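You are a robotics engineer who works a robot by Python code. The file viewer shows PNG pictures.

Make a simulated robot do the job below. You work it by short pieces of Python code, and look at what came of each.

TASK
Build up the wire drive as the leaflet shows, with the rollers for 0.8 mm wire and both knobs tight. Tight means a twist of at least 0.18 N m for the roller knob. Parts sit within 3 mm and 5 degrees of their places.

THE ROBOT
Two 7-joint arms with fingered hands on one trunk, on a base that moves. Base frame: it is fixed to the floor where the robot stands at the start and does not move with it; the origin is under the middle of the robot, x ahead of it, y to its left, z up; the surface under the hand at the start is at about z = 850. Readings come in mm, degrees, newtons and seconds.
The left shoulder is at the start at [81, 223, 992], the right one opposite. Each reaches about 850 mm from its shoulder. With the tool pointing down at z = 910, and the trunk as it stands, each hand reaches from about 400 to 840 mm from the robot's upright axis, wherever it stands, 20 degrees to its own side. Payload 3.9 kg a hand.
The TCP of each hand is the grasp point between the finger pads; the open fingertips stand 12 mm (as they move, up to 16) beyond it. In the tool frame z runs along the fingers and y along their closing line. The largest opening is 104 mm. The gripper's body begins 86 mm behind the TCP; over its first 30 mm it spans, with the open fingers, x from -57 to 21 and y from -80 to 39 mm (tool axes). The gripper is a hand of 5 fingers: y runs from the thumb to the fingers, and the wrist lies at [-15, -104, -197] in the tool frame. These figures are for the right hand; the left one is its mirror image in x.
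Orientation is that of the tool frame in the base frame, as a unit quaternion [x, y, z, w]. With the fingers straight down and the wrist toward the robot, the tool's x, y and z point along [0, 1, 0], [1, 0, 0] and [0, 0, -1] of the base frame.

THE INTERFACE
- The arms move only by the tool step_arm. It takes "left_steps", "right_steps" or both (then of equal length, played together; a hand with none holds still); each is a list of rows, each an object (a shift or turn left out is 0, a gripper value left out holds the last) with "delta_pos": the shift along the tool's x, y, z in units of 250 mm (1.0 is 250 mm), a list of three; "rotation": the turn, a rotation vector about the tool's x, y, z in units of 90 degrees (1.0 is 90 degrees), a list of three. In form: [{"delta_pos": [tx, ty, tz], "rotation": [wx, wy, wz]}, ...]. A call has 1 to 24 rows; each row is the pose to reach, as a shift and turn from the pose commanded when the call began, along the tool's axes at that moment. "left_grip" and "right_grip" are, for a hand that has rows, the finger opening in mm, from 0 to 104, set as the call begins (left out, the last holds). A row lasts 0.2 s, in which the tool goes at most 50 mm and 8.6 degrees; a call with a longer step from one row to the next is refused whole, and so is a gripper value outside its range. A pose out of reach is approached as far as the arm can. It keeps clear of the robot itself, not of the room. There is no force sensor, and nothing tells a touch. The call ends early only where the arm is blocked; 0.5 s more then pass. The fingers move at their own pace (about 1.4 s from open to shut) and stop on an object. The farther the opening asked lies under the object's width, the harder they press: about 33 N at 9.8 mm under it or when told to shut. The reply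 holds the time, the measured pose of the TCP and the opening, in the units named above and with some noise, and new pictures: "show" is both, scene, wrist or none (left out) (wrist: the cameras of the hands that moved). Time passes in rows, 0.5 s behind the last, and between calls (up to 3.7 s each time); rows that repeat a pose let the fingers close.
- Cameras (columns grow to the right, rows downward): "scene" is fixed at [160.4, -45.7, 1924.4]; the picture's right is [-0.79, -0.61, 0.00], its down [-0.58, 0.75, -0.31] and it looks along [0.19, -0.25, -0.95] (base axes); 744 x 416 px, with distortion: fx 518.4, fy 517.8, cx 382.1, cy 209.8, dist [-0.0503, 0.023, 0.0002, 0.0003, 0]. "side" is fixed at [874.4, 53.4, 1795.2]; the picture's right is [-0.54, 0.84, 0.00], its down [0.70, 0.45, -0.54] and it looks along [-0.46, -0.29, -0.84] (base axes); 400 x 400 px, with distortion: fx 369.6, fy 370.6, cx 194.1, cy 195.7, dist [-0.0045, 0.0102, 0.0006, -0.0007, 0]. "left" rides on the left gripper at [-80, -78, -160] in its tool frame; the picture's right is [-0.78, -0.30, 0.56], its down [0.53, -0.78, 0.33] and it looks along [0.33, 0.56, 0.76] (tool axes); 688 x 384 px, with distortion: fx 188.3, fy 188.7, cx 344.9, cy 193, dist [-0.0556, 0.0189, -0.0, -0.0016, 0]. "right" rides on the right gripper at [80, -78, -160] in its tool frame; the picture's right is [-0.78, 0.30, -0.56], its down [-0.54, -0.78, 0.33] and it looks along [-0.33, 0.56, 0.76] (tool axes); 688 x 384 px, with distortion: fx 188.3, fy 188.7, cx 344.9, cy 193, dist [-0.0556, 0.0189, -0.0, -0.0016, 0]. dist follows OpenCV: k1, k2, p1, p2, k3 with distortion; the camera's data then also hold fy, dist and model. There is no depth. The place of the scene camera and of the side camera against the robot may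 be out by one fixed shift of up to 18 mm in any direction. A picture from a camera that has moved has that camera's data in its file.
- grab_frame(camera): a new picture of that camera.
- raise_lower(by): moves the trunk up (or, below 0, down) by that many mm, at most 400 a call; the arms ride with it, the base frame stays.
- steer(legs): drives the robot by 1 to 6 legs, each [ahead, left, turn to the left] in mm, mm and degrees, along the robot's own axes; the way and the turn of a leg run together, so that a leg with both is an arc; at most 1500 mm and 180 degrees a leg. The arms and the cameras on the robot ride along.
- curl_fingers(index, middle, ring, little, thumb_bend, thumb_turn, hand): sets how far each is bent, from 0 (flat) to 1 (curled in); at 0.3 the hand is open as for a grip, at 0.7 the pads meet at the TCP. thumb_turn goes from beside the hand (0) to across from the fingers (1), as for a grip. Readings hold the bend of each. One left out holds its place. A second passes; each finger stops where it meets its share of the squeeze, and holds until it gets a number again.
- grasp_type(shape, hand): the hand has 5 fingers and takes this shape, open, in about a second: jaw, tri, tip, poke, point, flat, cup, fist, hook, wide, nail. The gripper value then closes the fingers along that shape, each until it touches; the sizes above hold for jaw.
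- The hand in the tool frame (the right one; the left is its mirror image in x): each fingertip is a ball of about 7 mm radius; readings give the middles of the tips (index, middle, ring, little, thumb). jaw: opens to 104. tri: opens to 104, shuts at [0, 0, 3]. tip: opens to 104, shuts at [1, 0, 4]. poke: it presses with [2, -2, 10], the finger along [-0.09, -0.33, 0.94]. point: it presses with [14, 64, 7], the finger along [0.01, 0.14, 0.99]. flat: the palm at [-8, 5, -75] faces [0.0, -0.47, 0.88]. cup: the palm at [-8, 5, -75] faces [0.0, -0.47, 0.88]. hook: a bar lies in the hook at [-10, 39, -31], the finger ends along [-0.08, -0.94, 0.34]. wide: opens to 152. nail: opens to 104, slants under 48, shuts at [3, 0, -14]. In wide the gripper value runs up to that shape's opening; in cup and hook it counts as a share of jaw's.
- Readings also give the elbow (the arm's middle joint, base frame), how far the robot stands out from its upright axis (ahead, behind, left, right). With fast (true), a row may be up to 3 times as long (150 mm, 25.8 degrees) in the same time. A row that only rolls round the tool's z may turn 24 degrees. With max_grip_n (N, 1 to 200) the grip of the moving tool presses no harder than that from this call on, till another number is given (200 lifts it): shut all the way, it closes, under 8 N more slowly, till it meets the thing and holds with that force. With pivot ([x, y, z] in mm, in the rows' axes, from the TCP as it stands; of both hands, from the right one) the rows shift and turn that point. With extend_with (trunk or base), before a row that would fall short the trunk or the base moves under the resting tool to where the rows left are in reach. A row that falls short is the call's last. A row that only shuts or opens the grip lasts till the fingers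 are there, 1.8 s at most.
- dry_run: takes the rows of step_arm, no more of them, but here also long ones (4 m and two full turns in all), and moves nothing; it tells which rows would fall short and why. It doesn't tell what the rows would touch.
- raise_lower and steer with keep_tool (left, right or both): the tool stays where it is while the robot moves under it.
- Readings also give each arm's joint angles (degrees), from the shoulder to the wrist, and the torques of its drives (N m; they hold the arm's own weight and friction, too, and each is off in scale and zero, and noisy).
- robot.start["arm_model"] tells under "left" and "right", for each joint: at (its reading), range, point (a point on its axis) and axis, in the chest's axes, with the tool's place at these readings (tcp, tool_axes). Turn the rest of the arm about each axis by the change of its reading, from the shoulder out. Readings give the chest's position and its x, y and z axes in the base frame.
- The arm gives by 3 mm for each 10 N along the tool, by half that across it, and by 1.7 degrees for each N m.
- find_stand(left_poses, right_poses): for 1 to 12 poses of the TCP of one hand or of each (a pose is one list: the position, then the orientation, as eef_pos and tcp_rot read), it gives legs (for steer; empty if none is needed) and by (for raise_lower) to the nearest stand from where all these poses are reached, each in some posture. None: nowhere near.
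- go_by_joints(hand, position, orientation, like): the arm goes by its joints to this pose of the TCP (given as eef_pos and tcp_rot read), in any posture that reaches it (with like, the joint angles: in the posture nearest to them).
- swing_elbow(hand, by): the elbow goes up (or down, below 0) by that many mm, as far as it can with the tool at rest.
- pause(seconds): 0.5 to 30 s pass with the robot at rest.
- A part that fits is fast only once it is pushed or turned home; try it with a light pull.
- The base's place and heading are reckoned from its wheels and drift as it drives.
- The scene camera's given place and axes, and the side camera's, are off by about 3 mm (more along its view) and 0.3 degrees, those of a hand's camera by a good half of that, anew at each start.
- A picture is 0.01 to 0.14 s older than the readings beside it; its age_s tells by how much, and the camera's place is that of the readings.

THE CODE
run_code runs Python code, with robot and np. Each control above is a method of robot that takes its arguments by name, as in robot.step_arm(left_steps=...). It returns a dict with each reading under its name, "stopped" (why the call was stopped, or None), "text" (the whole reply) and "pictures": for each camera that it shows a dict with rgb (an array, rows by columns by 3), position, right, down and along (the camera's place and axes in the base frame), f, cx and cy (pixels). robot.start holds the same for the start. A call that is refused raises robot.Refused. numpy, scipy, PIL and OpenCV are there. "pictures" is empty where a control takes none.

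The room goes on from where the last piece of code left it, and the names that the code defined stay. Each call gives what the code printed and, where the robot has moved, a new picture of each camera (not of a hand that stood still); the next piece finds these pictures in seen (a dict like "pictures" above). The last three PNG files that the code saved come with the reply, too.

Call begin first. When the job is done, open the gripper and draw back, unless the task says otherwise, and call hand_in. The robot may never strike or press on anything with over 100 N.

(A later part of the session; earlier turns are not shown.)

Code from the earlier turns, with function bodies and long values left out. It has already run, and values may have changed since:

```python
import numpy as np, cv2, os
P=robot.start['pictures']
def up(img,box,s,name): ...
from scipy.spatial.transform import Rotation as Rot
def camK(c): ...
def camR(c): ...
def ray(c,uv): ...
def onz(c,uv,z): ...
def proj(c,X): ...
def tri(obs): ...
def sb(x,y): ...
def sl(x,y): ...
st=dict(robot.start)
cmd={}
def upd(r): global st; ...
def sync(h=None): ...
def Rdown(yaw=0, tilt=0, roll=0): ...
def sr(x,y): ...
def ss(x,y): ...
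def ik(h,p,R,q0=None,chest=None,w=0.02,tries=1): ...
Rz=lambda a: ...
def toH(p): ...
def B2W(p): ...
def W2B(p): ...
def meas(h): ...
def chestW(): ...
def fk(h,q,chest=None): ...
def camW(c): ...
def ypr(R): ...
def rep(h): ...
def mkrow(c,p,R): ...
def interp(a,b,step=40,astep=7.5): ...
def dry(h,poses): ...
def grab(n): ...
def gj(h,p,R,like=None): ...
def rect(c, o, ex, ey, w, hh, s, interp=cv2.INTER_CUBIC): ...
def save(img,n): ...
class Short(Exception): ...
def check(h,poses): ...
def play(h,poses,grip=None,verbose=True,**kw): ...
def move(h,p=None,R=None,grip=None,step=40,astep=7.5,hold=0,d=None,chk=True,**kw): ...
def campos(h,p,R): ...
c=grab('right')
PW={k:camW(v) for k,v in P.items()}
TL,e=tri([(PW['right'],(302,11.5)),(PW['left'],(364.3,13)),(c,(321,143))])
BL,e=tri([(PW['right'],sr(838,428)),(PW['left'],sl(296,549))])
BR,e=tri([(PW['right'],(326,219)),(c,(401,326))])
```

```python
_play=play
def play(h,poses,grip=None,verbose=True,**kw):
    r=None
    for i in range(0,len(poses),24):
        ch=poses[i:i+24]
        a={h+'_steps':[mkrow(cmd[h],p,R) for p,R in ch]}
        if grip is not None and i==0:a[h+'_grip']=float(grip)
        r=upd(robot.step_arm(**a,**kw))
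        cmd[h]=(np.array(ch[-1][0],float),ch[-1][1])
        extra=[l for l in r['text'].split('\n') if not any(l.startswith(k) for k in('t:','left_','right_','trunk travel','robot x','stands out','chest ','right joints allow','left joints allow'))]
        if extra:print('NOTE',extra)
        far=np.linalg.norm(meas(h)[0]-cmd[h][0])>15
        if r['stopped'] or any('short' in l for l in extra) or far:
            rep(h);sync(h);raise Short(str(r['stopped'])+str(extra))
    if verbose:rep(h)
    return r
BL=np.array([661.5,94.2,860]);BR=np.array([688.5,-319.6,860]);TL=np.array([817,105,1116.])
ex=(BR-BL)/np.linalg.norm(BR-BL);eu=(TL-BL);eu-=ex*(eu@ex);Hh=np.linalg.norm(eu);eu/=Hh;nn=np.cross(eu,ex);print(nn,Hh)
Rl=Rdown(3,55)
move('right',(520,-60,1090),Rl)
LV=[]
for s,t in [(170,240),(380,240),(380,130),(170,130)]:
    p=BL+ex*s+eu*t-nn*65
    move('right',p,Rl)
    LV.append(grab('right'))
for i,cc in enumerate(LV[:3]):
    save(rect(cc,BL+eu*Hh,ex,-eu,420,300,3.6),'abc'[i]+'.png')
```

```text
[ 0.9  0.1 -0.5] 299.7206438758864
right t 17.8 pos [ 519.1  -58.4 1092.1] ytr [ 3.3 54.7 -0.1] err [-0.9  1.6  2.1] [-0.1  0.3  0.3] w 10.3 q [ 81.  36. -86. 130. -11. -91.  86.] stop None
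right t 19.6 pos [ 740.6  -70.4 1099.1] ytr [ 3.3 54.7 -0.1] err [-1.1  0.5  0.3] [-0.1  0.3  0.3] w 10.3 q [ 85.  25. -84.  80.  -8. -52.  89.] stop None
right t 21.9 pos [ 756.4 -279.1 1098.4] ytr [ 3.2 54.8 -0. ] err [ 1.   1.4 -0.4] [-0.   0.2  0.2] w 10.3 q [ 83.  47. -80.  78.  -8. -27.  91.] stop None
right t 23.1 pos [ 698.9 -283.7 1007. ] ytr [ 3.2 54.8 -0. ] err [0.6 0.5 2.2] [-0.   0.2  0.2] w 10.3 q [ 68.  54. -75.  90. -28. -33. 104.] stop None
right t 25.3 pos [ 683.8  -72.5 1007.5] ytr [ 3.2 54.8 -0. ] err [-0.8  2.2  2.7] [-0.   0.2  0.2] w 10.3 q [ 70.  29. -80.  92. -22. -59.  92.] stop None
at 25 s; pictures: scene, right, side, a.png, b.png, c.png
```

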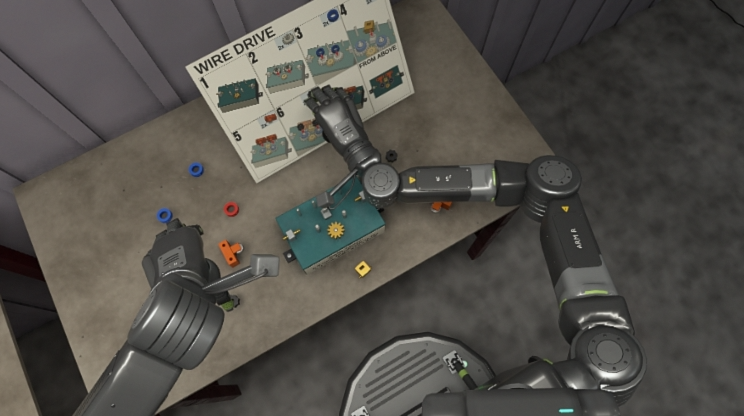

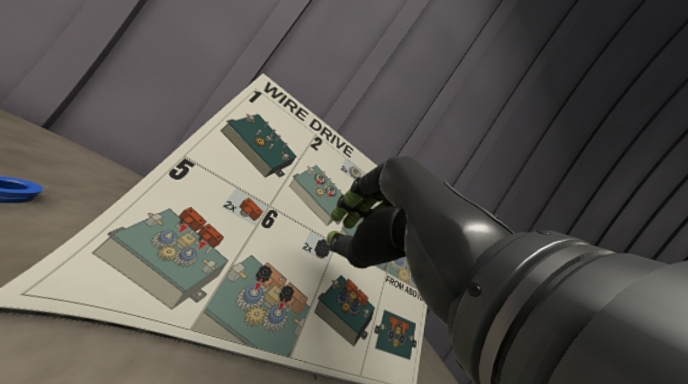

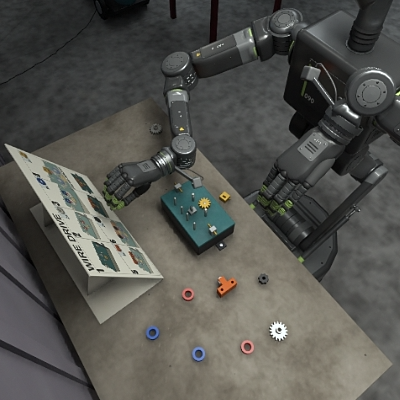

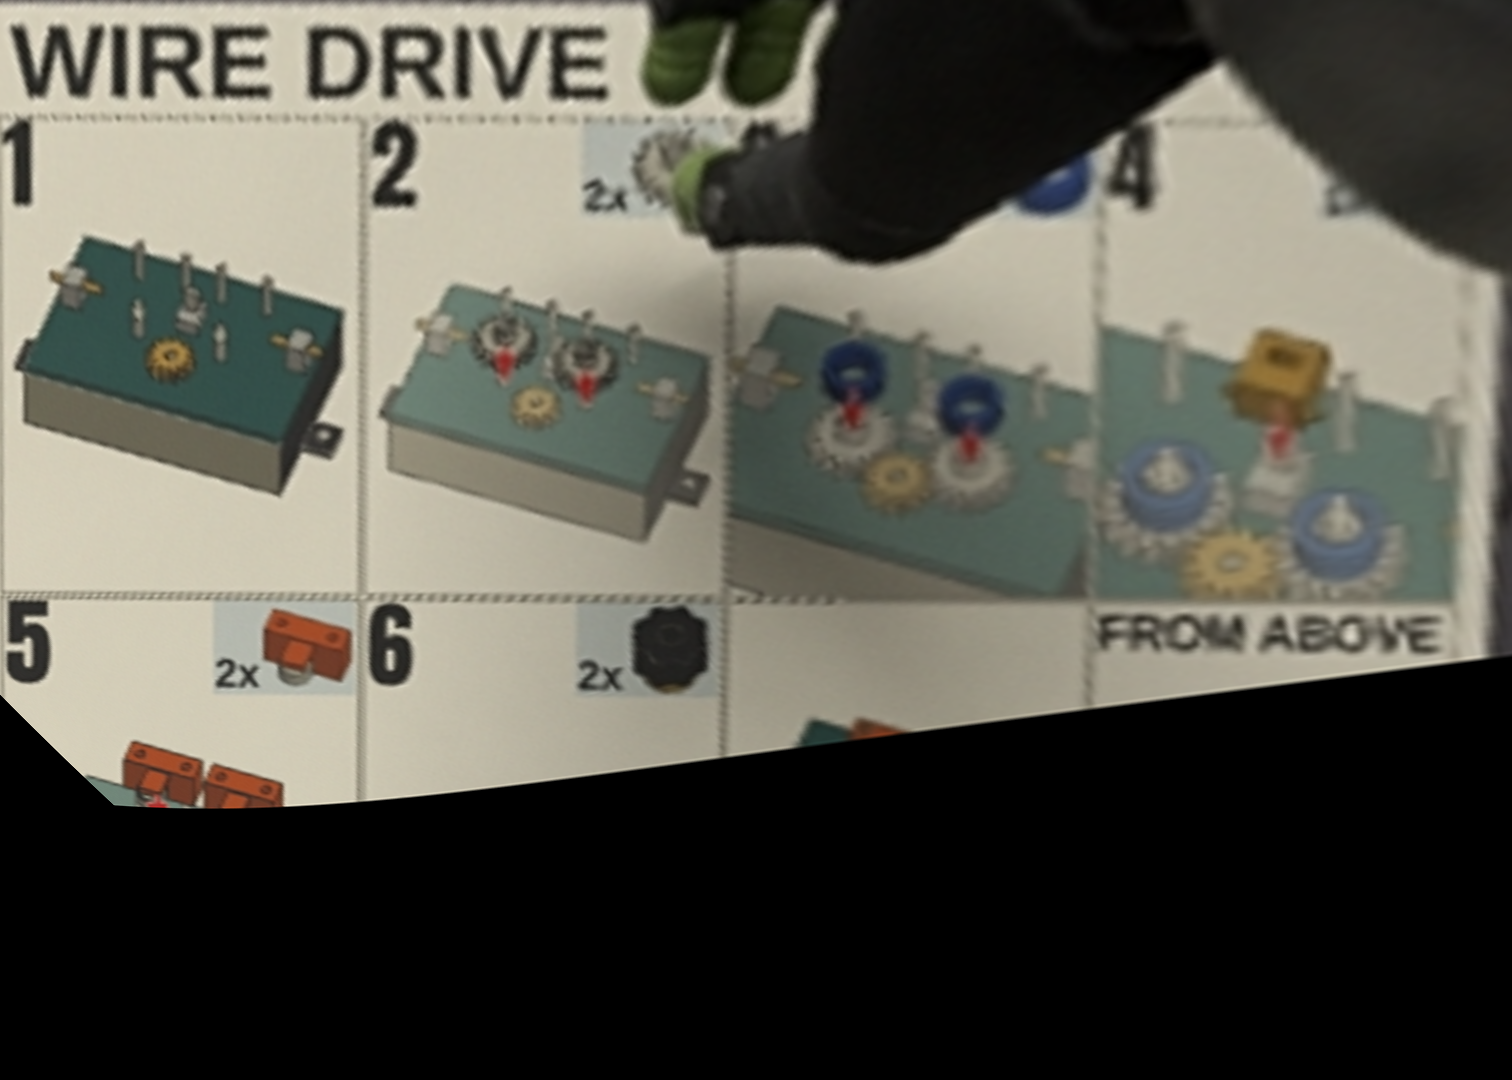

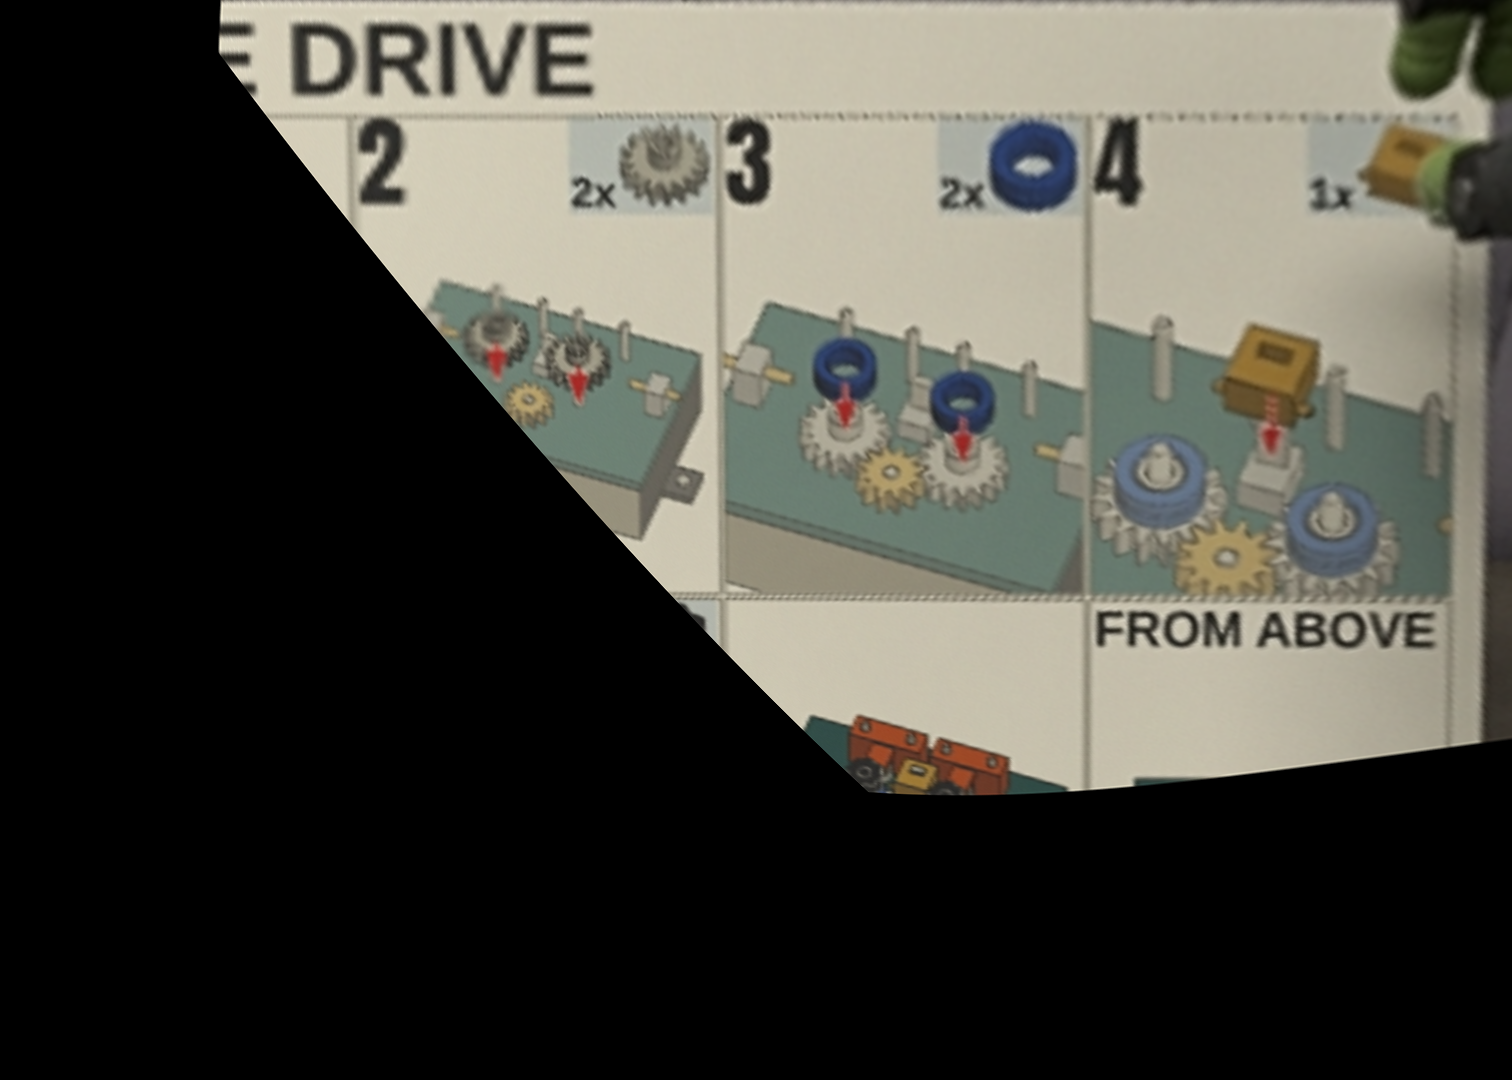

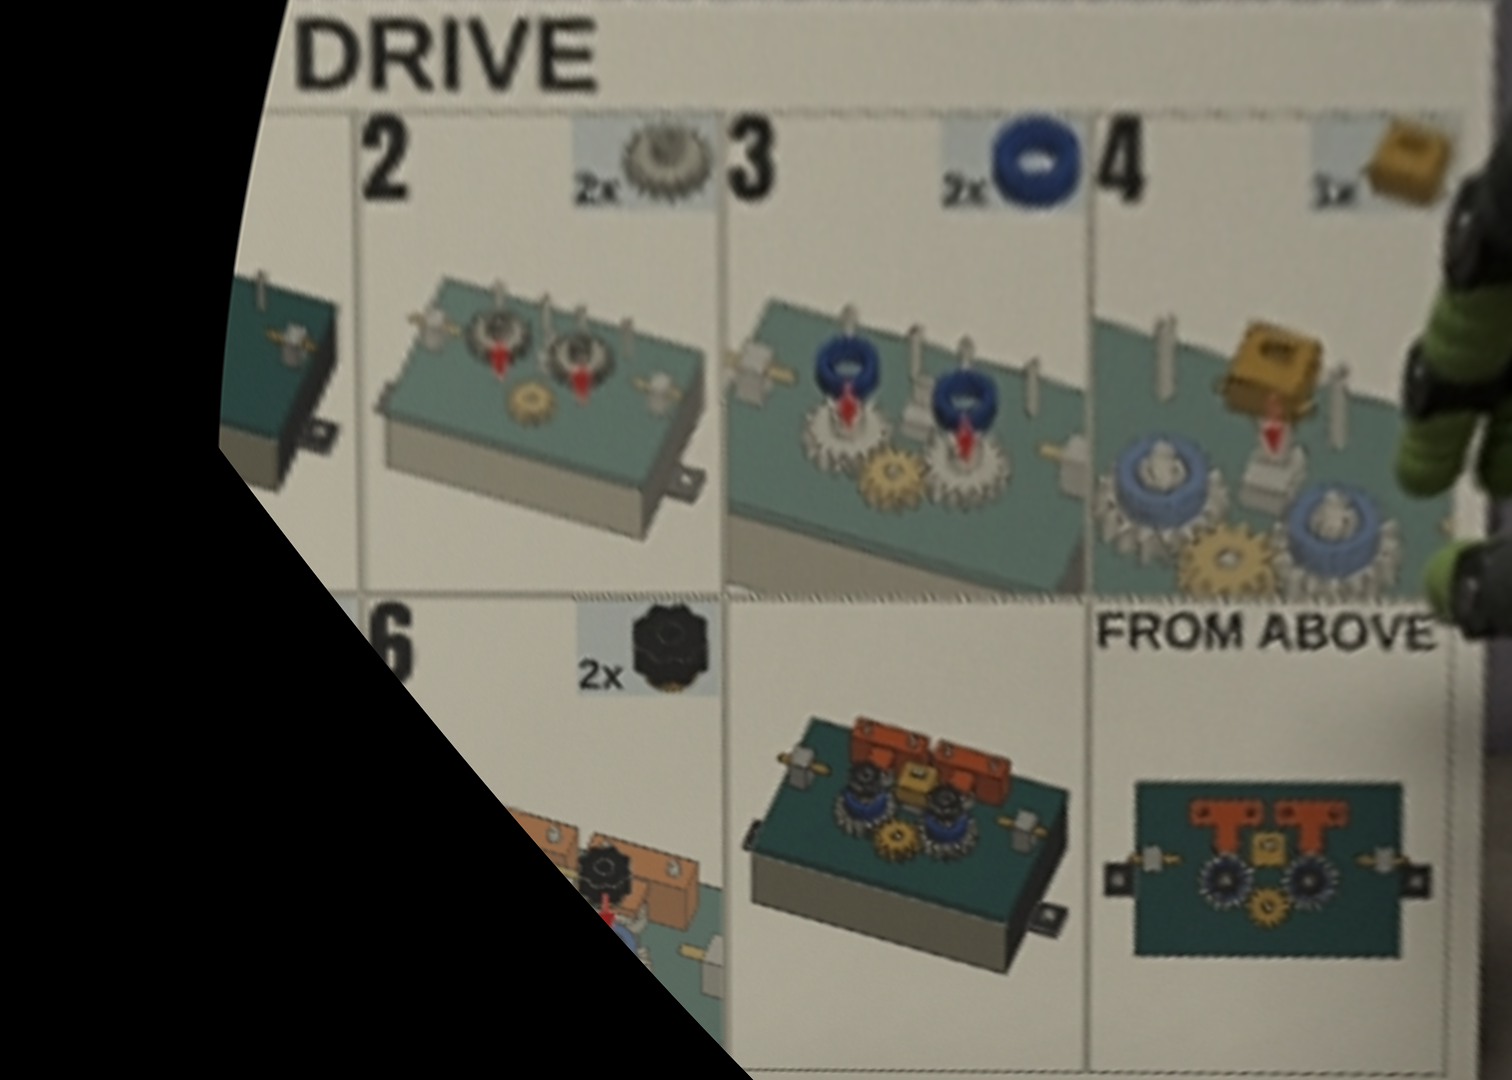

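```python
move('right',(560,-100,1080),Rdown(3,45))
save(rect(LV[3],BL+eu*140,ex,-eu,210,140,7),'a.png')
save(rect(LV[2],BL+eu*120+ex*195,ex,-eu,220,110,7),'b.png')
save(rect(LV[1],BL+eu*240+ex*290,ex,-eu,125,110,10),'c.png')
```

```text
right t 26.6 pos [ 557.9  -99.5 1083.5] ytr [ 3.  45.1  0.2] err [-2.1  0.5  3.5] [ 0.2 -0.1 -0. ] w 10.3 q [ 78.  41. -75. 124.   3. -80.  78.] stop None
at 27 s; pictures: scene, right, side, a.png, b.png, c.png
```

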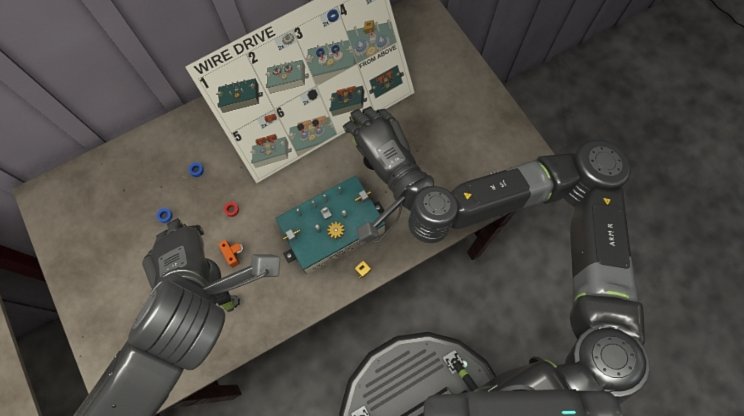

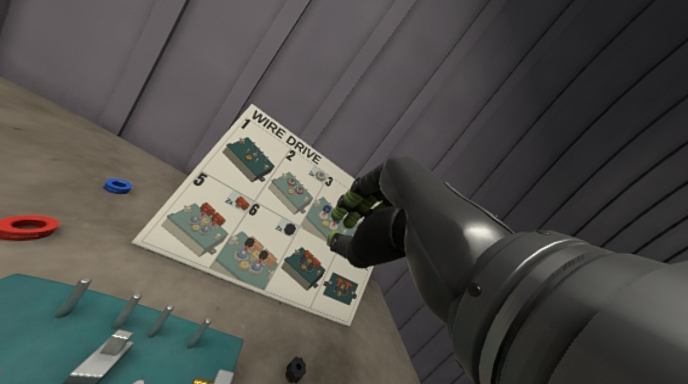

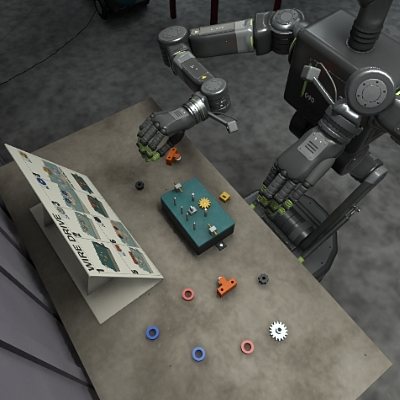

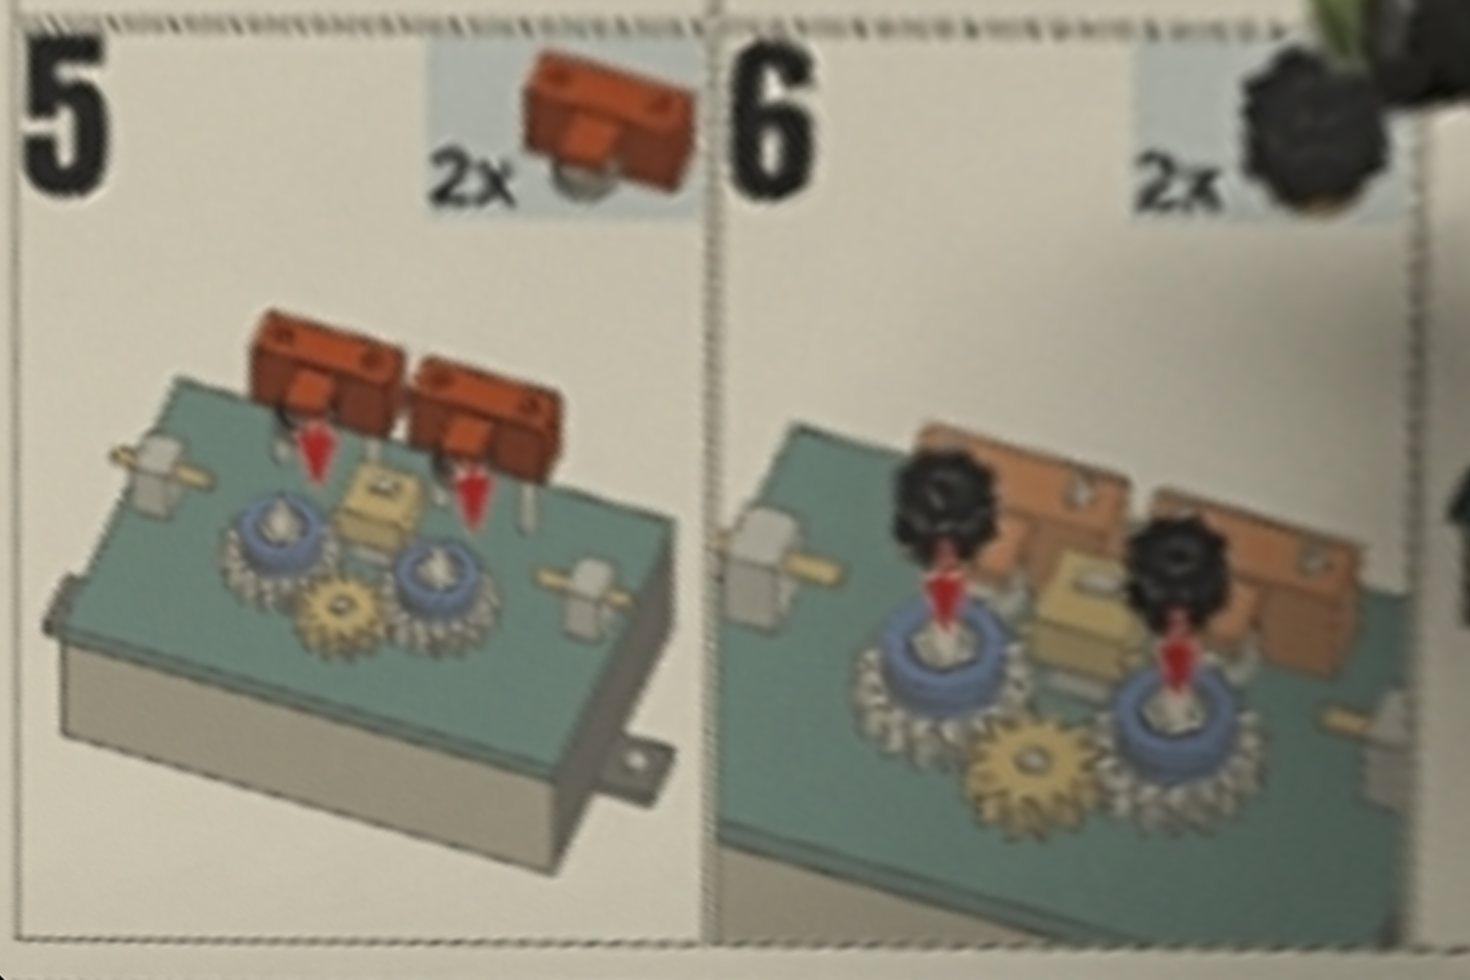

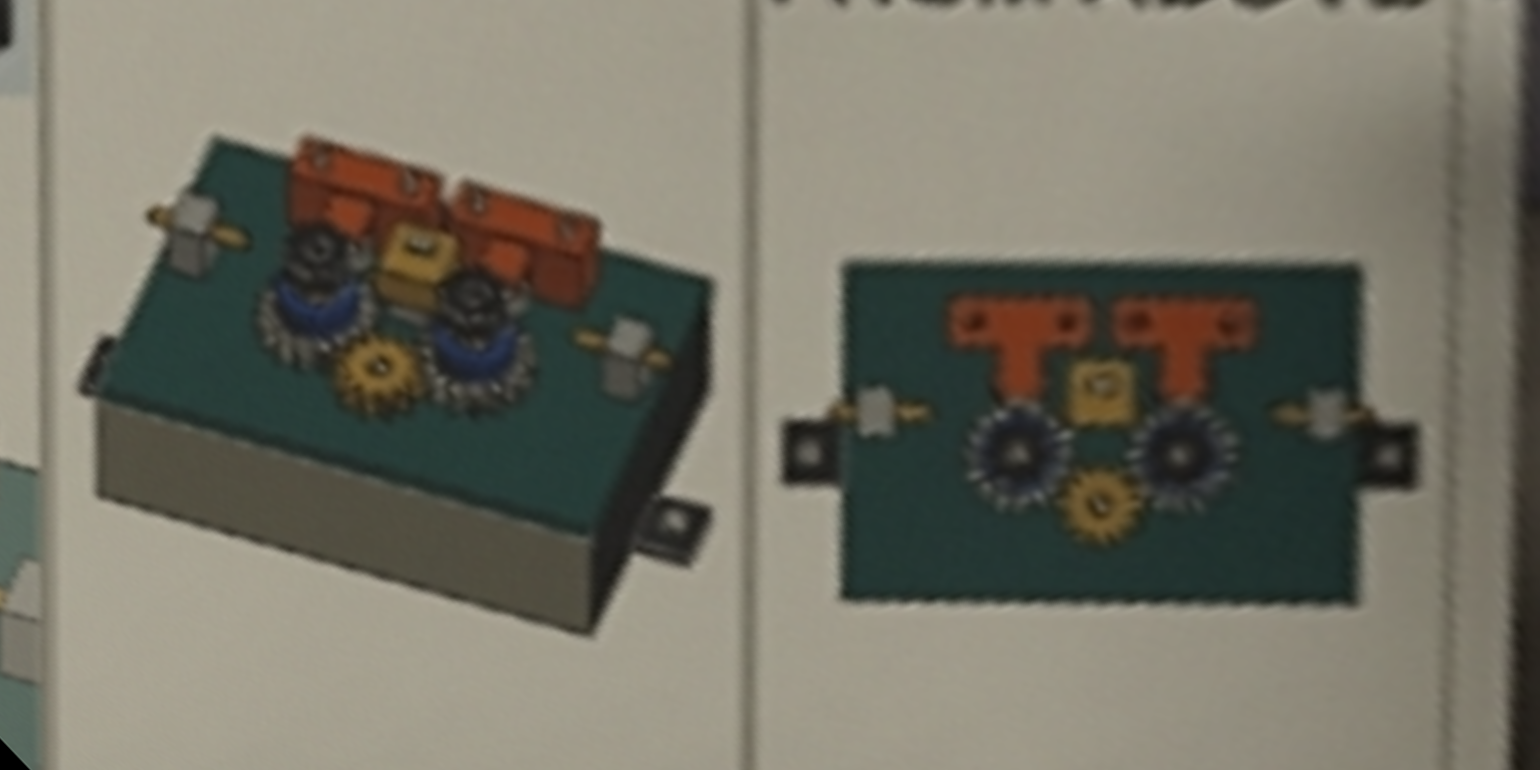

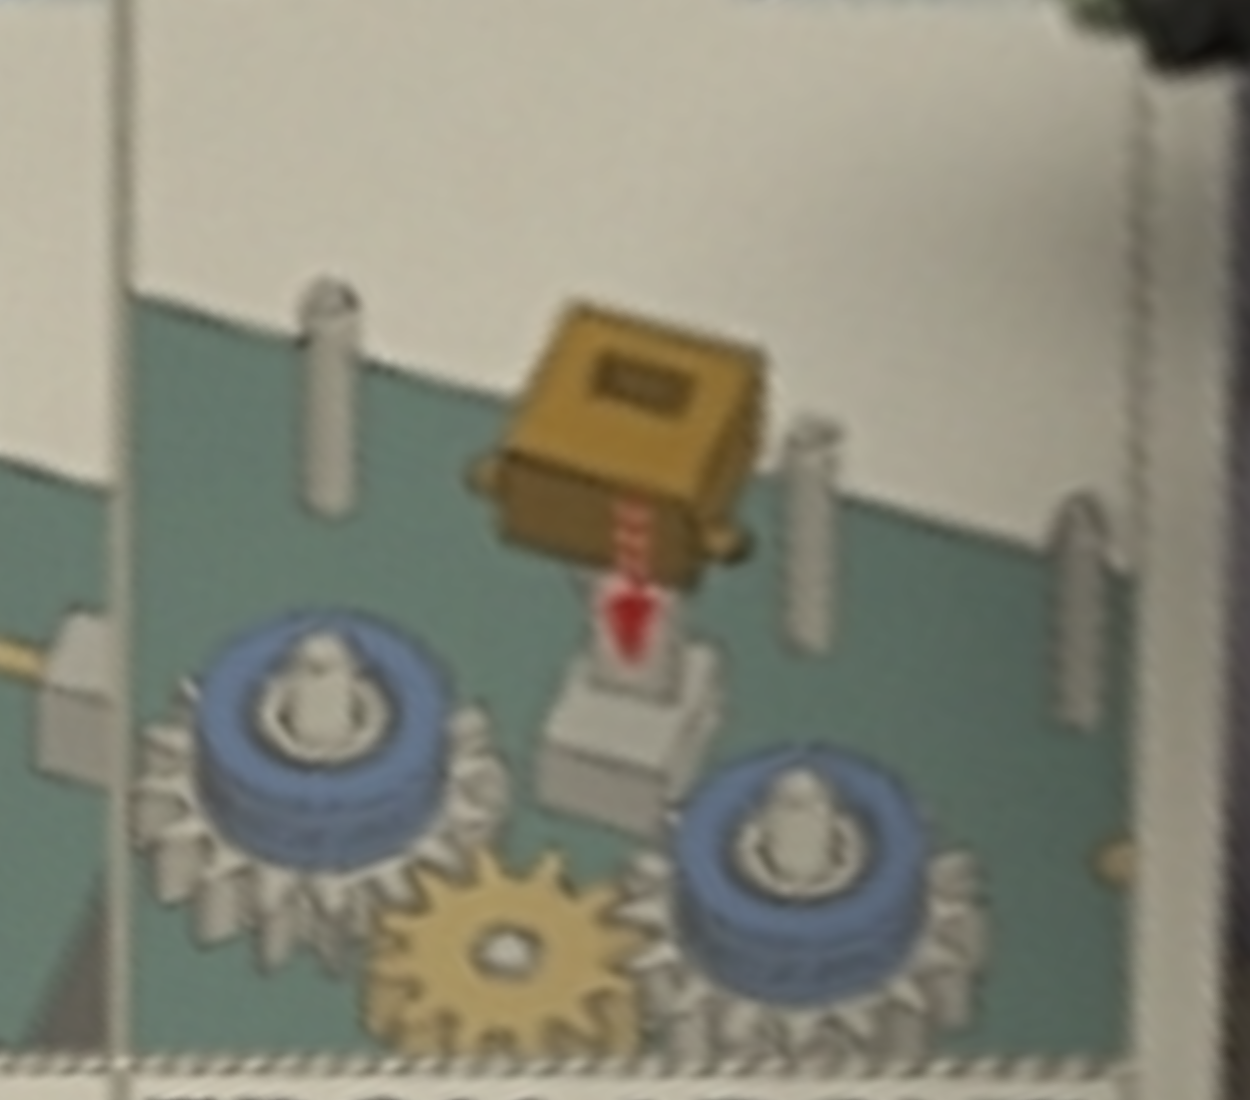

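```python
move('right',(470,-110,1030),Rdown(0,0))
np.set_printoptions(precision=2,suppress=True,linewidth=160)
for i in range(5):
    upd(robot.pause(seconds=0.5));c=grab('right')
    p,R=meas('right');print(p,ypr(R),R.inv().apply(c['position']-p),c['position'],c['along']*100,st['right_joint angles'],st['right_joint torques'],st['chest position'])
for shp in('tip','tri','nail','jaw'):
    upd(robot.grasp_type(shape=shp,hand='right'))
    for g in (50,30,14):
        move('right',grip=g,verbose=False,hold=1)
        print(shp,g,st['right_width'],st['right_fingertips'],st['right_bend'])
    if shp!='jaw': up(grab('right')['rgb'],(280,130,480,330),4,{'tip':'a','tri':'b','nail':'c'}[shp]+'.png')
```

```text
right t 28.5 pos [ 471.9 -108.8 1031.1] ytr [ 0.3  0.3 -0. ] err [1.9 1.2 1.1] [-0.  -0.3  0.3] w 10.3 q [  84.   38.  -66.  119.   56. -100.   70.] stop None
[ 471.66 -108.83 1031.  ] [ 0.28  0.19 -0.13] [  80.61  -79.35 -159.44] [ 391.39  -28.26 1190.  ] [ 55.99 -33.18 -75.92] [84.1, 37.7, -65.9, 118.6, 55.6, -100.0, 70.4] [15.0, 0.39, 6.86, -0.06, -0.8, 0.21, 0.01] [-30.1, -36.6, 1160.5]
[ 471.66 -108.83 1031.  ] [ 0.28  0.19 -0.13] [  80.7   -79.38 -159.45] [ 391.35  -28.17 1190.  ] [ 56.01 -33.17 -75.9 ] [84.1, 37.6, -65.9, 118.7, 55.6, -99.9, 70.4] [15.19, 1.17, 7.02, -0.3, -0.73, 0.21, 0.05] [-30.2, -36.5, 1160.5]
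[ 471.66 -108.83 1031.  ] [ 0.28  0.19 -0.13] [  80.7   -79.38 -159.45] [ 391.35  -28.17 1190.  ] [ 56.02 -33.16 -75.9 ] [84.1, 37.6, -65.9, 118.7, 55.6, -99.9, 70.4] [14.97, 1.08, 6.86, -0.15, -0.8, 0.22, 0.07] [-30.2, -36.5, 1160.5]
[ 471.66 -108.83 1031.  ] [ 0.28  0.19 -0.13] [  80.7   -79.38 -159.45] [ 391.35  -28.17 1190.  ] [ 56.03 -33.17 -75.9 ] [84.1, 37.7, -65.9, 118.7, 55.6, -99.9, 70.4] [14.87, 1.14, 6.74, -0.19, -0.72, 0.25, 0.04] [-30.2, -36.5, 1160.5]
[ 471.66 -108.83 1031.  ] [ 0.28  0.19 -0.13] [  80.7   -79.38 -159.45] [ 391.35  -28.17 1190.  ] [ 56.02 -33.17 -75.9 ] [84.1, 37.7, -65.9, 118.7, 55.6, -99.9, 70.4] [15.11, 0.88, 6.81, -0.15, -0.79, 0.25, 0.08] [-30.2, -36.5, 1160.5]
tip 50 49.7 [[-0.3, 33.0, 3.8], [-10.0, -3.7, -47.4], [-24.7, -6.8, -55.2], [-36.2, -8.6, -61.9], [0.4, -32.1, 2.8]] [0.5, 0.93, 0.95, 0.96, 0.51, 1.0]
tip 30 28.7 [[-0.1, 22.5, 4.0], [-10.0, -3.7, -47.4], [-24.7, -6.8, -55.2], [-36.6, -7.9, -62.4], [-0.3, -23.0, 3.6]] [0.58, 0.93, 0.95, 0.96, 0.59, 1.0]
tip 14 14.9 [[1.0, 15.2, 3.7], [-10.0, -3.7, -47.4], [-24.7, -6.8, -55.2], [-37.3, -7.8, -62.5], [-0.4, -14.2, 3.1]] [0.65, 0.93, 0.95, 0.96, 0.64, 1.0]
tri 50 51.1 [[8.6, 33.2, 4.1], [-8.9, 31.8, 4.2], [-24.7, -6.8, -55.2], [-36.7, -8.9, -62.1], [0.7, -32.5, 3.2]] [0.5, 0.51, 0.95, 0.96, 0.5, 1.0]
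tri 30 27.8 [[9.4, 22.0, 3.9], [-9.2, 21.8, 3.5], [-24.7, -6.8, -55.2], [-35.6, -8.4, -61.7], [0.4, -22.6, 2.7]] [0.58, 0.59, 0.95, 0.96, 0.6, 1.0]
tri 14 13.6 [[8.9, 13.3, 4.5], [-9.1, 13.7, 4.1], [-24.7, -6.8, -55.2], [-35.6, -8.4, -61.7], [0.6, -15.3, 2.8]] [0.64, 0.65, 0.95, 0.96, 0.65, 1.0]
nail 50 49.9 [[0.2, 31.3, -13.6], [-9.6, -3.6, -47.4], [-25.4, -6.9, -56.1], [-36.8, -7.6, -62.0], [0.7, -31.9, -12.8]] [0.59, 0.93, 0.95, 0.96, 0.38, 1.0]
nail 30 30.4 [[2.2, 22.2, -14.2], [-9.6, -3.6, -47.4], [-24.8, -7.3, -55.3], [-35.9, -7.5, -61.6], [1.7, -23.3, -15.1]] [0.7, 0.93, 0.95, 0.96, 0.5, 1.0]
nail 14 13.5 [[2.8, 13.8, -13.2], [-9.6, -3.6, -47.4], [-25.0, -7.2, -56.2], [-35.9, -7.5, -61.6], [2.5, -14.7, -15.0]] [0.73, 0.93, 0.95, 0.96, 0.5, 1.0]
jaw 50 49.5 [[5.0, 31.8, 3.9], [-11.6, 32.3, 4.0], [-26.6, 33.5, 0.0], [-43.0, 35.1, -12.1], [-0.8, -31.6, 3.1]] [0.51, 0.51, 0.5, 0.51, 0.5, 1.0]
jaw 30 31.9 [[5.7, 21.7, 3.7], [-11.2, 22.0, 4.4], [-26.9, 23.5, 0.3], [-42.4, 24.3, -11.9], [-0.4, -23.1, 2.1]] [0.59, 0.59, 0.58, 0.58, 0.58, 1.0]
jaw 14 14.0 [[6.3, 14.3, 4.0], [-10.5, 14.0, 3.6], [-26.6, 15.7, 0.7], [-42.8, 17.5, -11.3], [0.5, -14.1, 2.8]] [0.65, 0.64, 0.64, 0.64, 0.65, 1.0]
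at 53 s; pictures: scene, right, side, a.png, b.png, c.png
```

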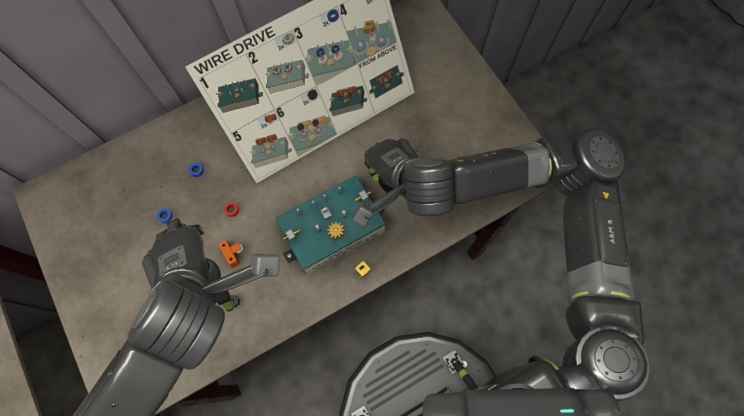

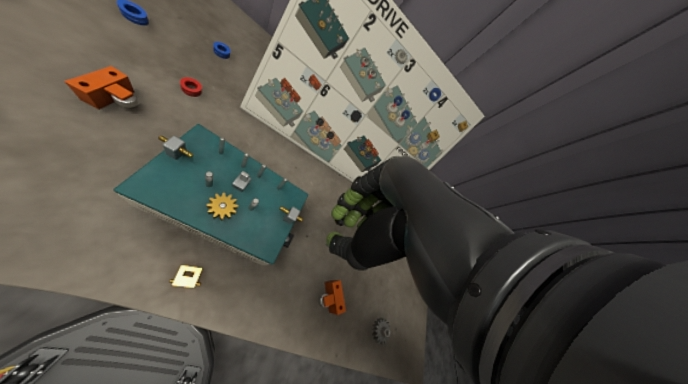

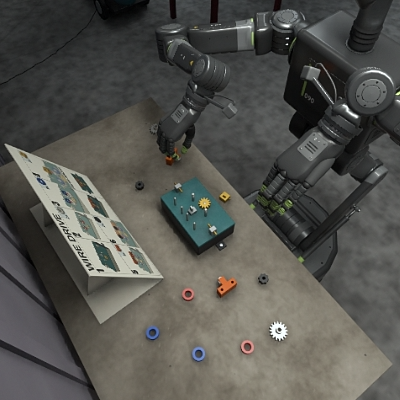

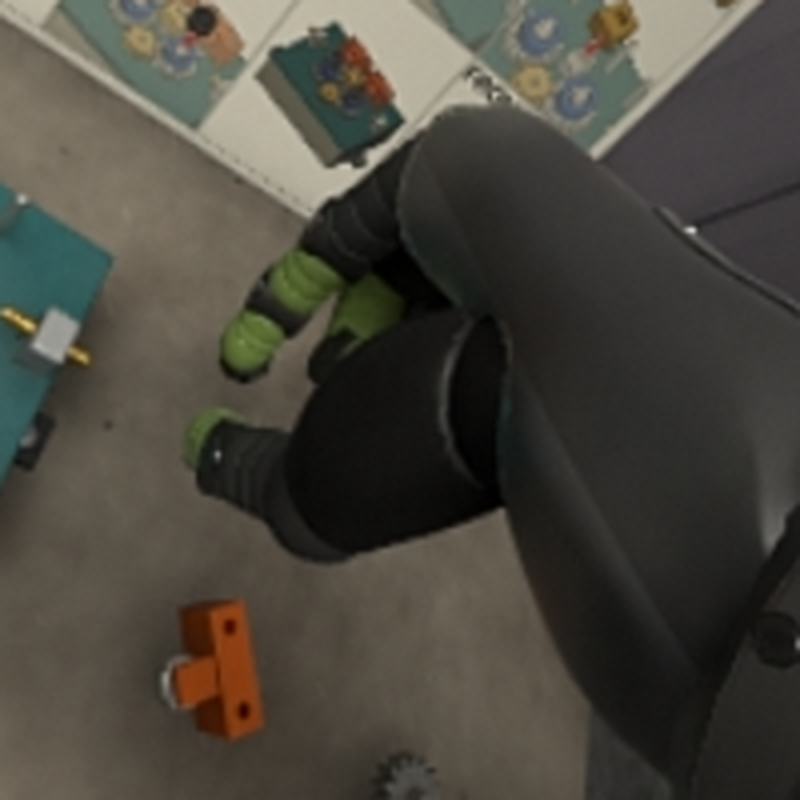

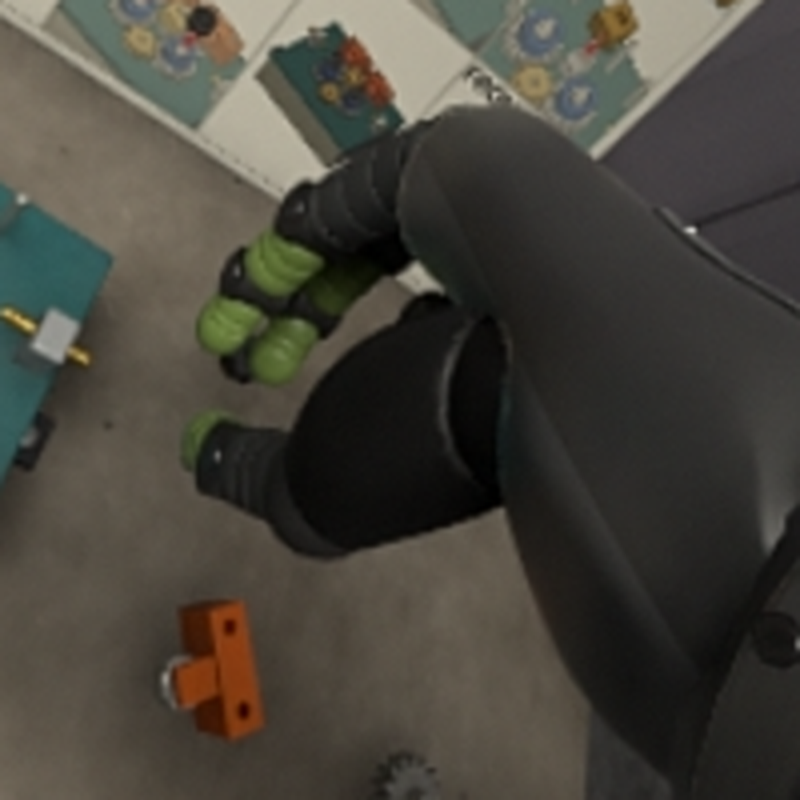

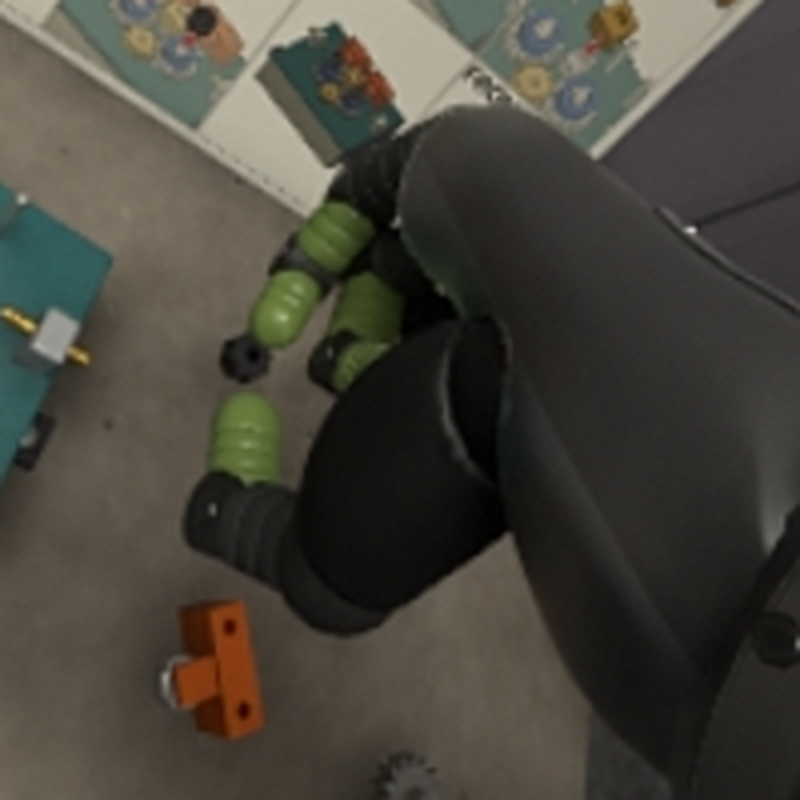

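```python
upd(robot.grasp_type(shape='tri',hand='right'))
HV=[]
for p,R in [((480,-60,985),Rdown(0)),((480,-40,985),Rdown(35)),((500,-60,985),Rdown(-35)),((540,-110,985),Rdown(0)),((500,-40,1000),Rdown(0,25)),((520,-60,990),Rdown(60))]:
    move('right',p,R,grip=60,hold=2)
    c=grab('right');HV.append(c);pp,RR=c['tcp']
    print('   cam in tool',RR.inv().apply(c['position']-pp),np.degrees(Rot.from_matrix(RR.as_matrix().T@camR(c)).as_rotvec()))
def sheet(ims,n,cols=3):
    while len(ims)%cols: ims=ims+[np.zeros_like(ims[0])]
    save(np.vstack([np.hstack(ims[i:i+cols]) for i in range(0,len(ims),cols)]),n)
def top(c,cx,cy,z,w,hh,s): return rect(c,(cx+hh/2,cy+w/2,z),(0,-1,0),(-1,0,0),w,hh,s)
sheet([top(c,489,0,915,220,160,3.5) for c in HV],'a.png',2)
```

```text
right t 55.6 pos [479.69 -58.3  985.4 ] ytr [0.13 0.16 0.03] err [-0.31  1.7   0.4 ] [ 0.03 -0.16  0.13] w 59.3 q [ 81.  30. -72. 114.  48. -98.  75.] stop None
   cam in tool [  79.84  -77.85 -159.97] [-38.58  38.65 143.51]
right t 57.2 pos [480.61 -37.61 987.9 ] ytr [35.21  0.48 -0.05] err [0.61 2.39 2.9 ] [ 0.23 -0.43  0.21] w 59.8 q [ 80.  35. -69. 111.  61. -77.  38.] stop None
   cam in tool [  80.13  -78.55 -158.44] [-38.57  38.28 143.65]
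right t 59.9 pos [499.47 -60.14 985.9 ] ytr [-34.96  -0.19   0.17] err [-0.53 -0.14  0.9 ] [0.25 0.05 0.04] w 59.8 q [  91.   20.  -83.  102.   55. -111.  109.] stop None
   cam in tool [  80.81  -77.75 -159.5 ] [-38.64  38.57 143.7 ]
right t 61.6 pos [ 539.94 -109.79  986.9 ] ytr [ 0.12  0.38 -0.26] err [-0.06  0.21  1.9 ] [-0.26 -0.38  0.13] w 59.8 q [ 93.  37. -86. 105.  56. -81.  70.] stop None
   cam in tool [  81.71  -78.11 -159.19] [-38.54  38.38 143.79]
right t 63.1 pos [ 499.95  -40.48 1000.6 ] ytr [-0.02 24.83 -0.1 ] err [-0.05 -0.48  0.6 ] [-0.1   0.17 -0.02] w 59.8 q [ 90.  29. -91. 123.  24. -93.  93.] stop None
   cam in tool [  80.59  -78.52 -160.  ] [-38.62  38.62 143.69]
right t 65.3 pos [521.77 -59.96 991.  ] ytr [60.2   0.05  0.15] err [1.77 0.04 1.  ] [0.12 0.11 0.2 ] w 59.8 q [ 98.  38. -91.  94.  97. -54.  -4.] stop None
   cam in tool [  80.44  -78.23 -159.76] [-38.43  38.41 143.72]
at 65 s; pictures: scene, right, side, a.png
```

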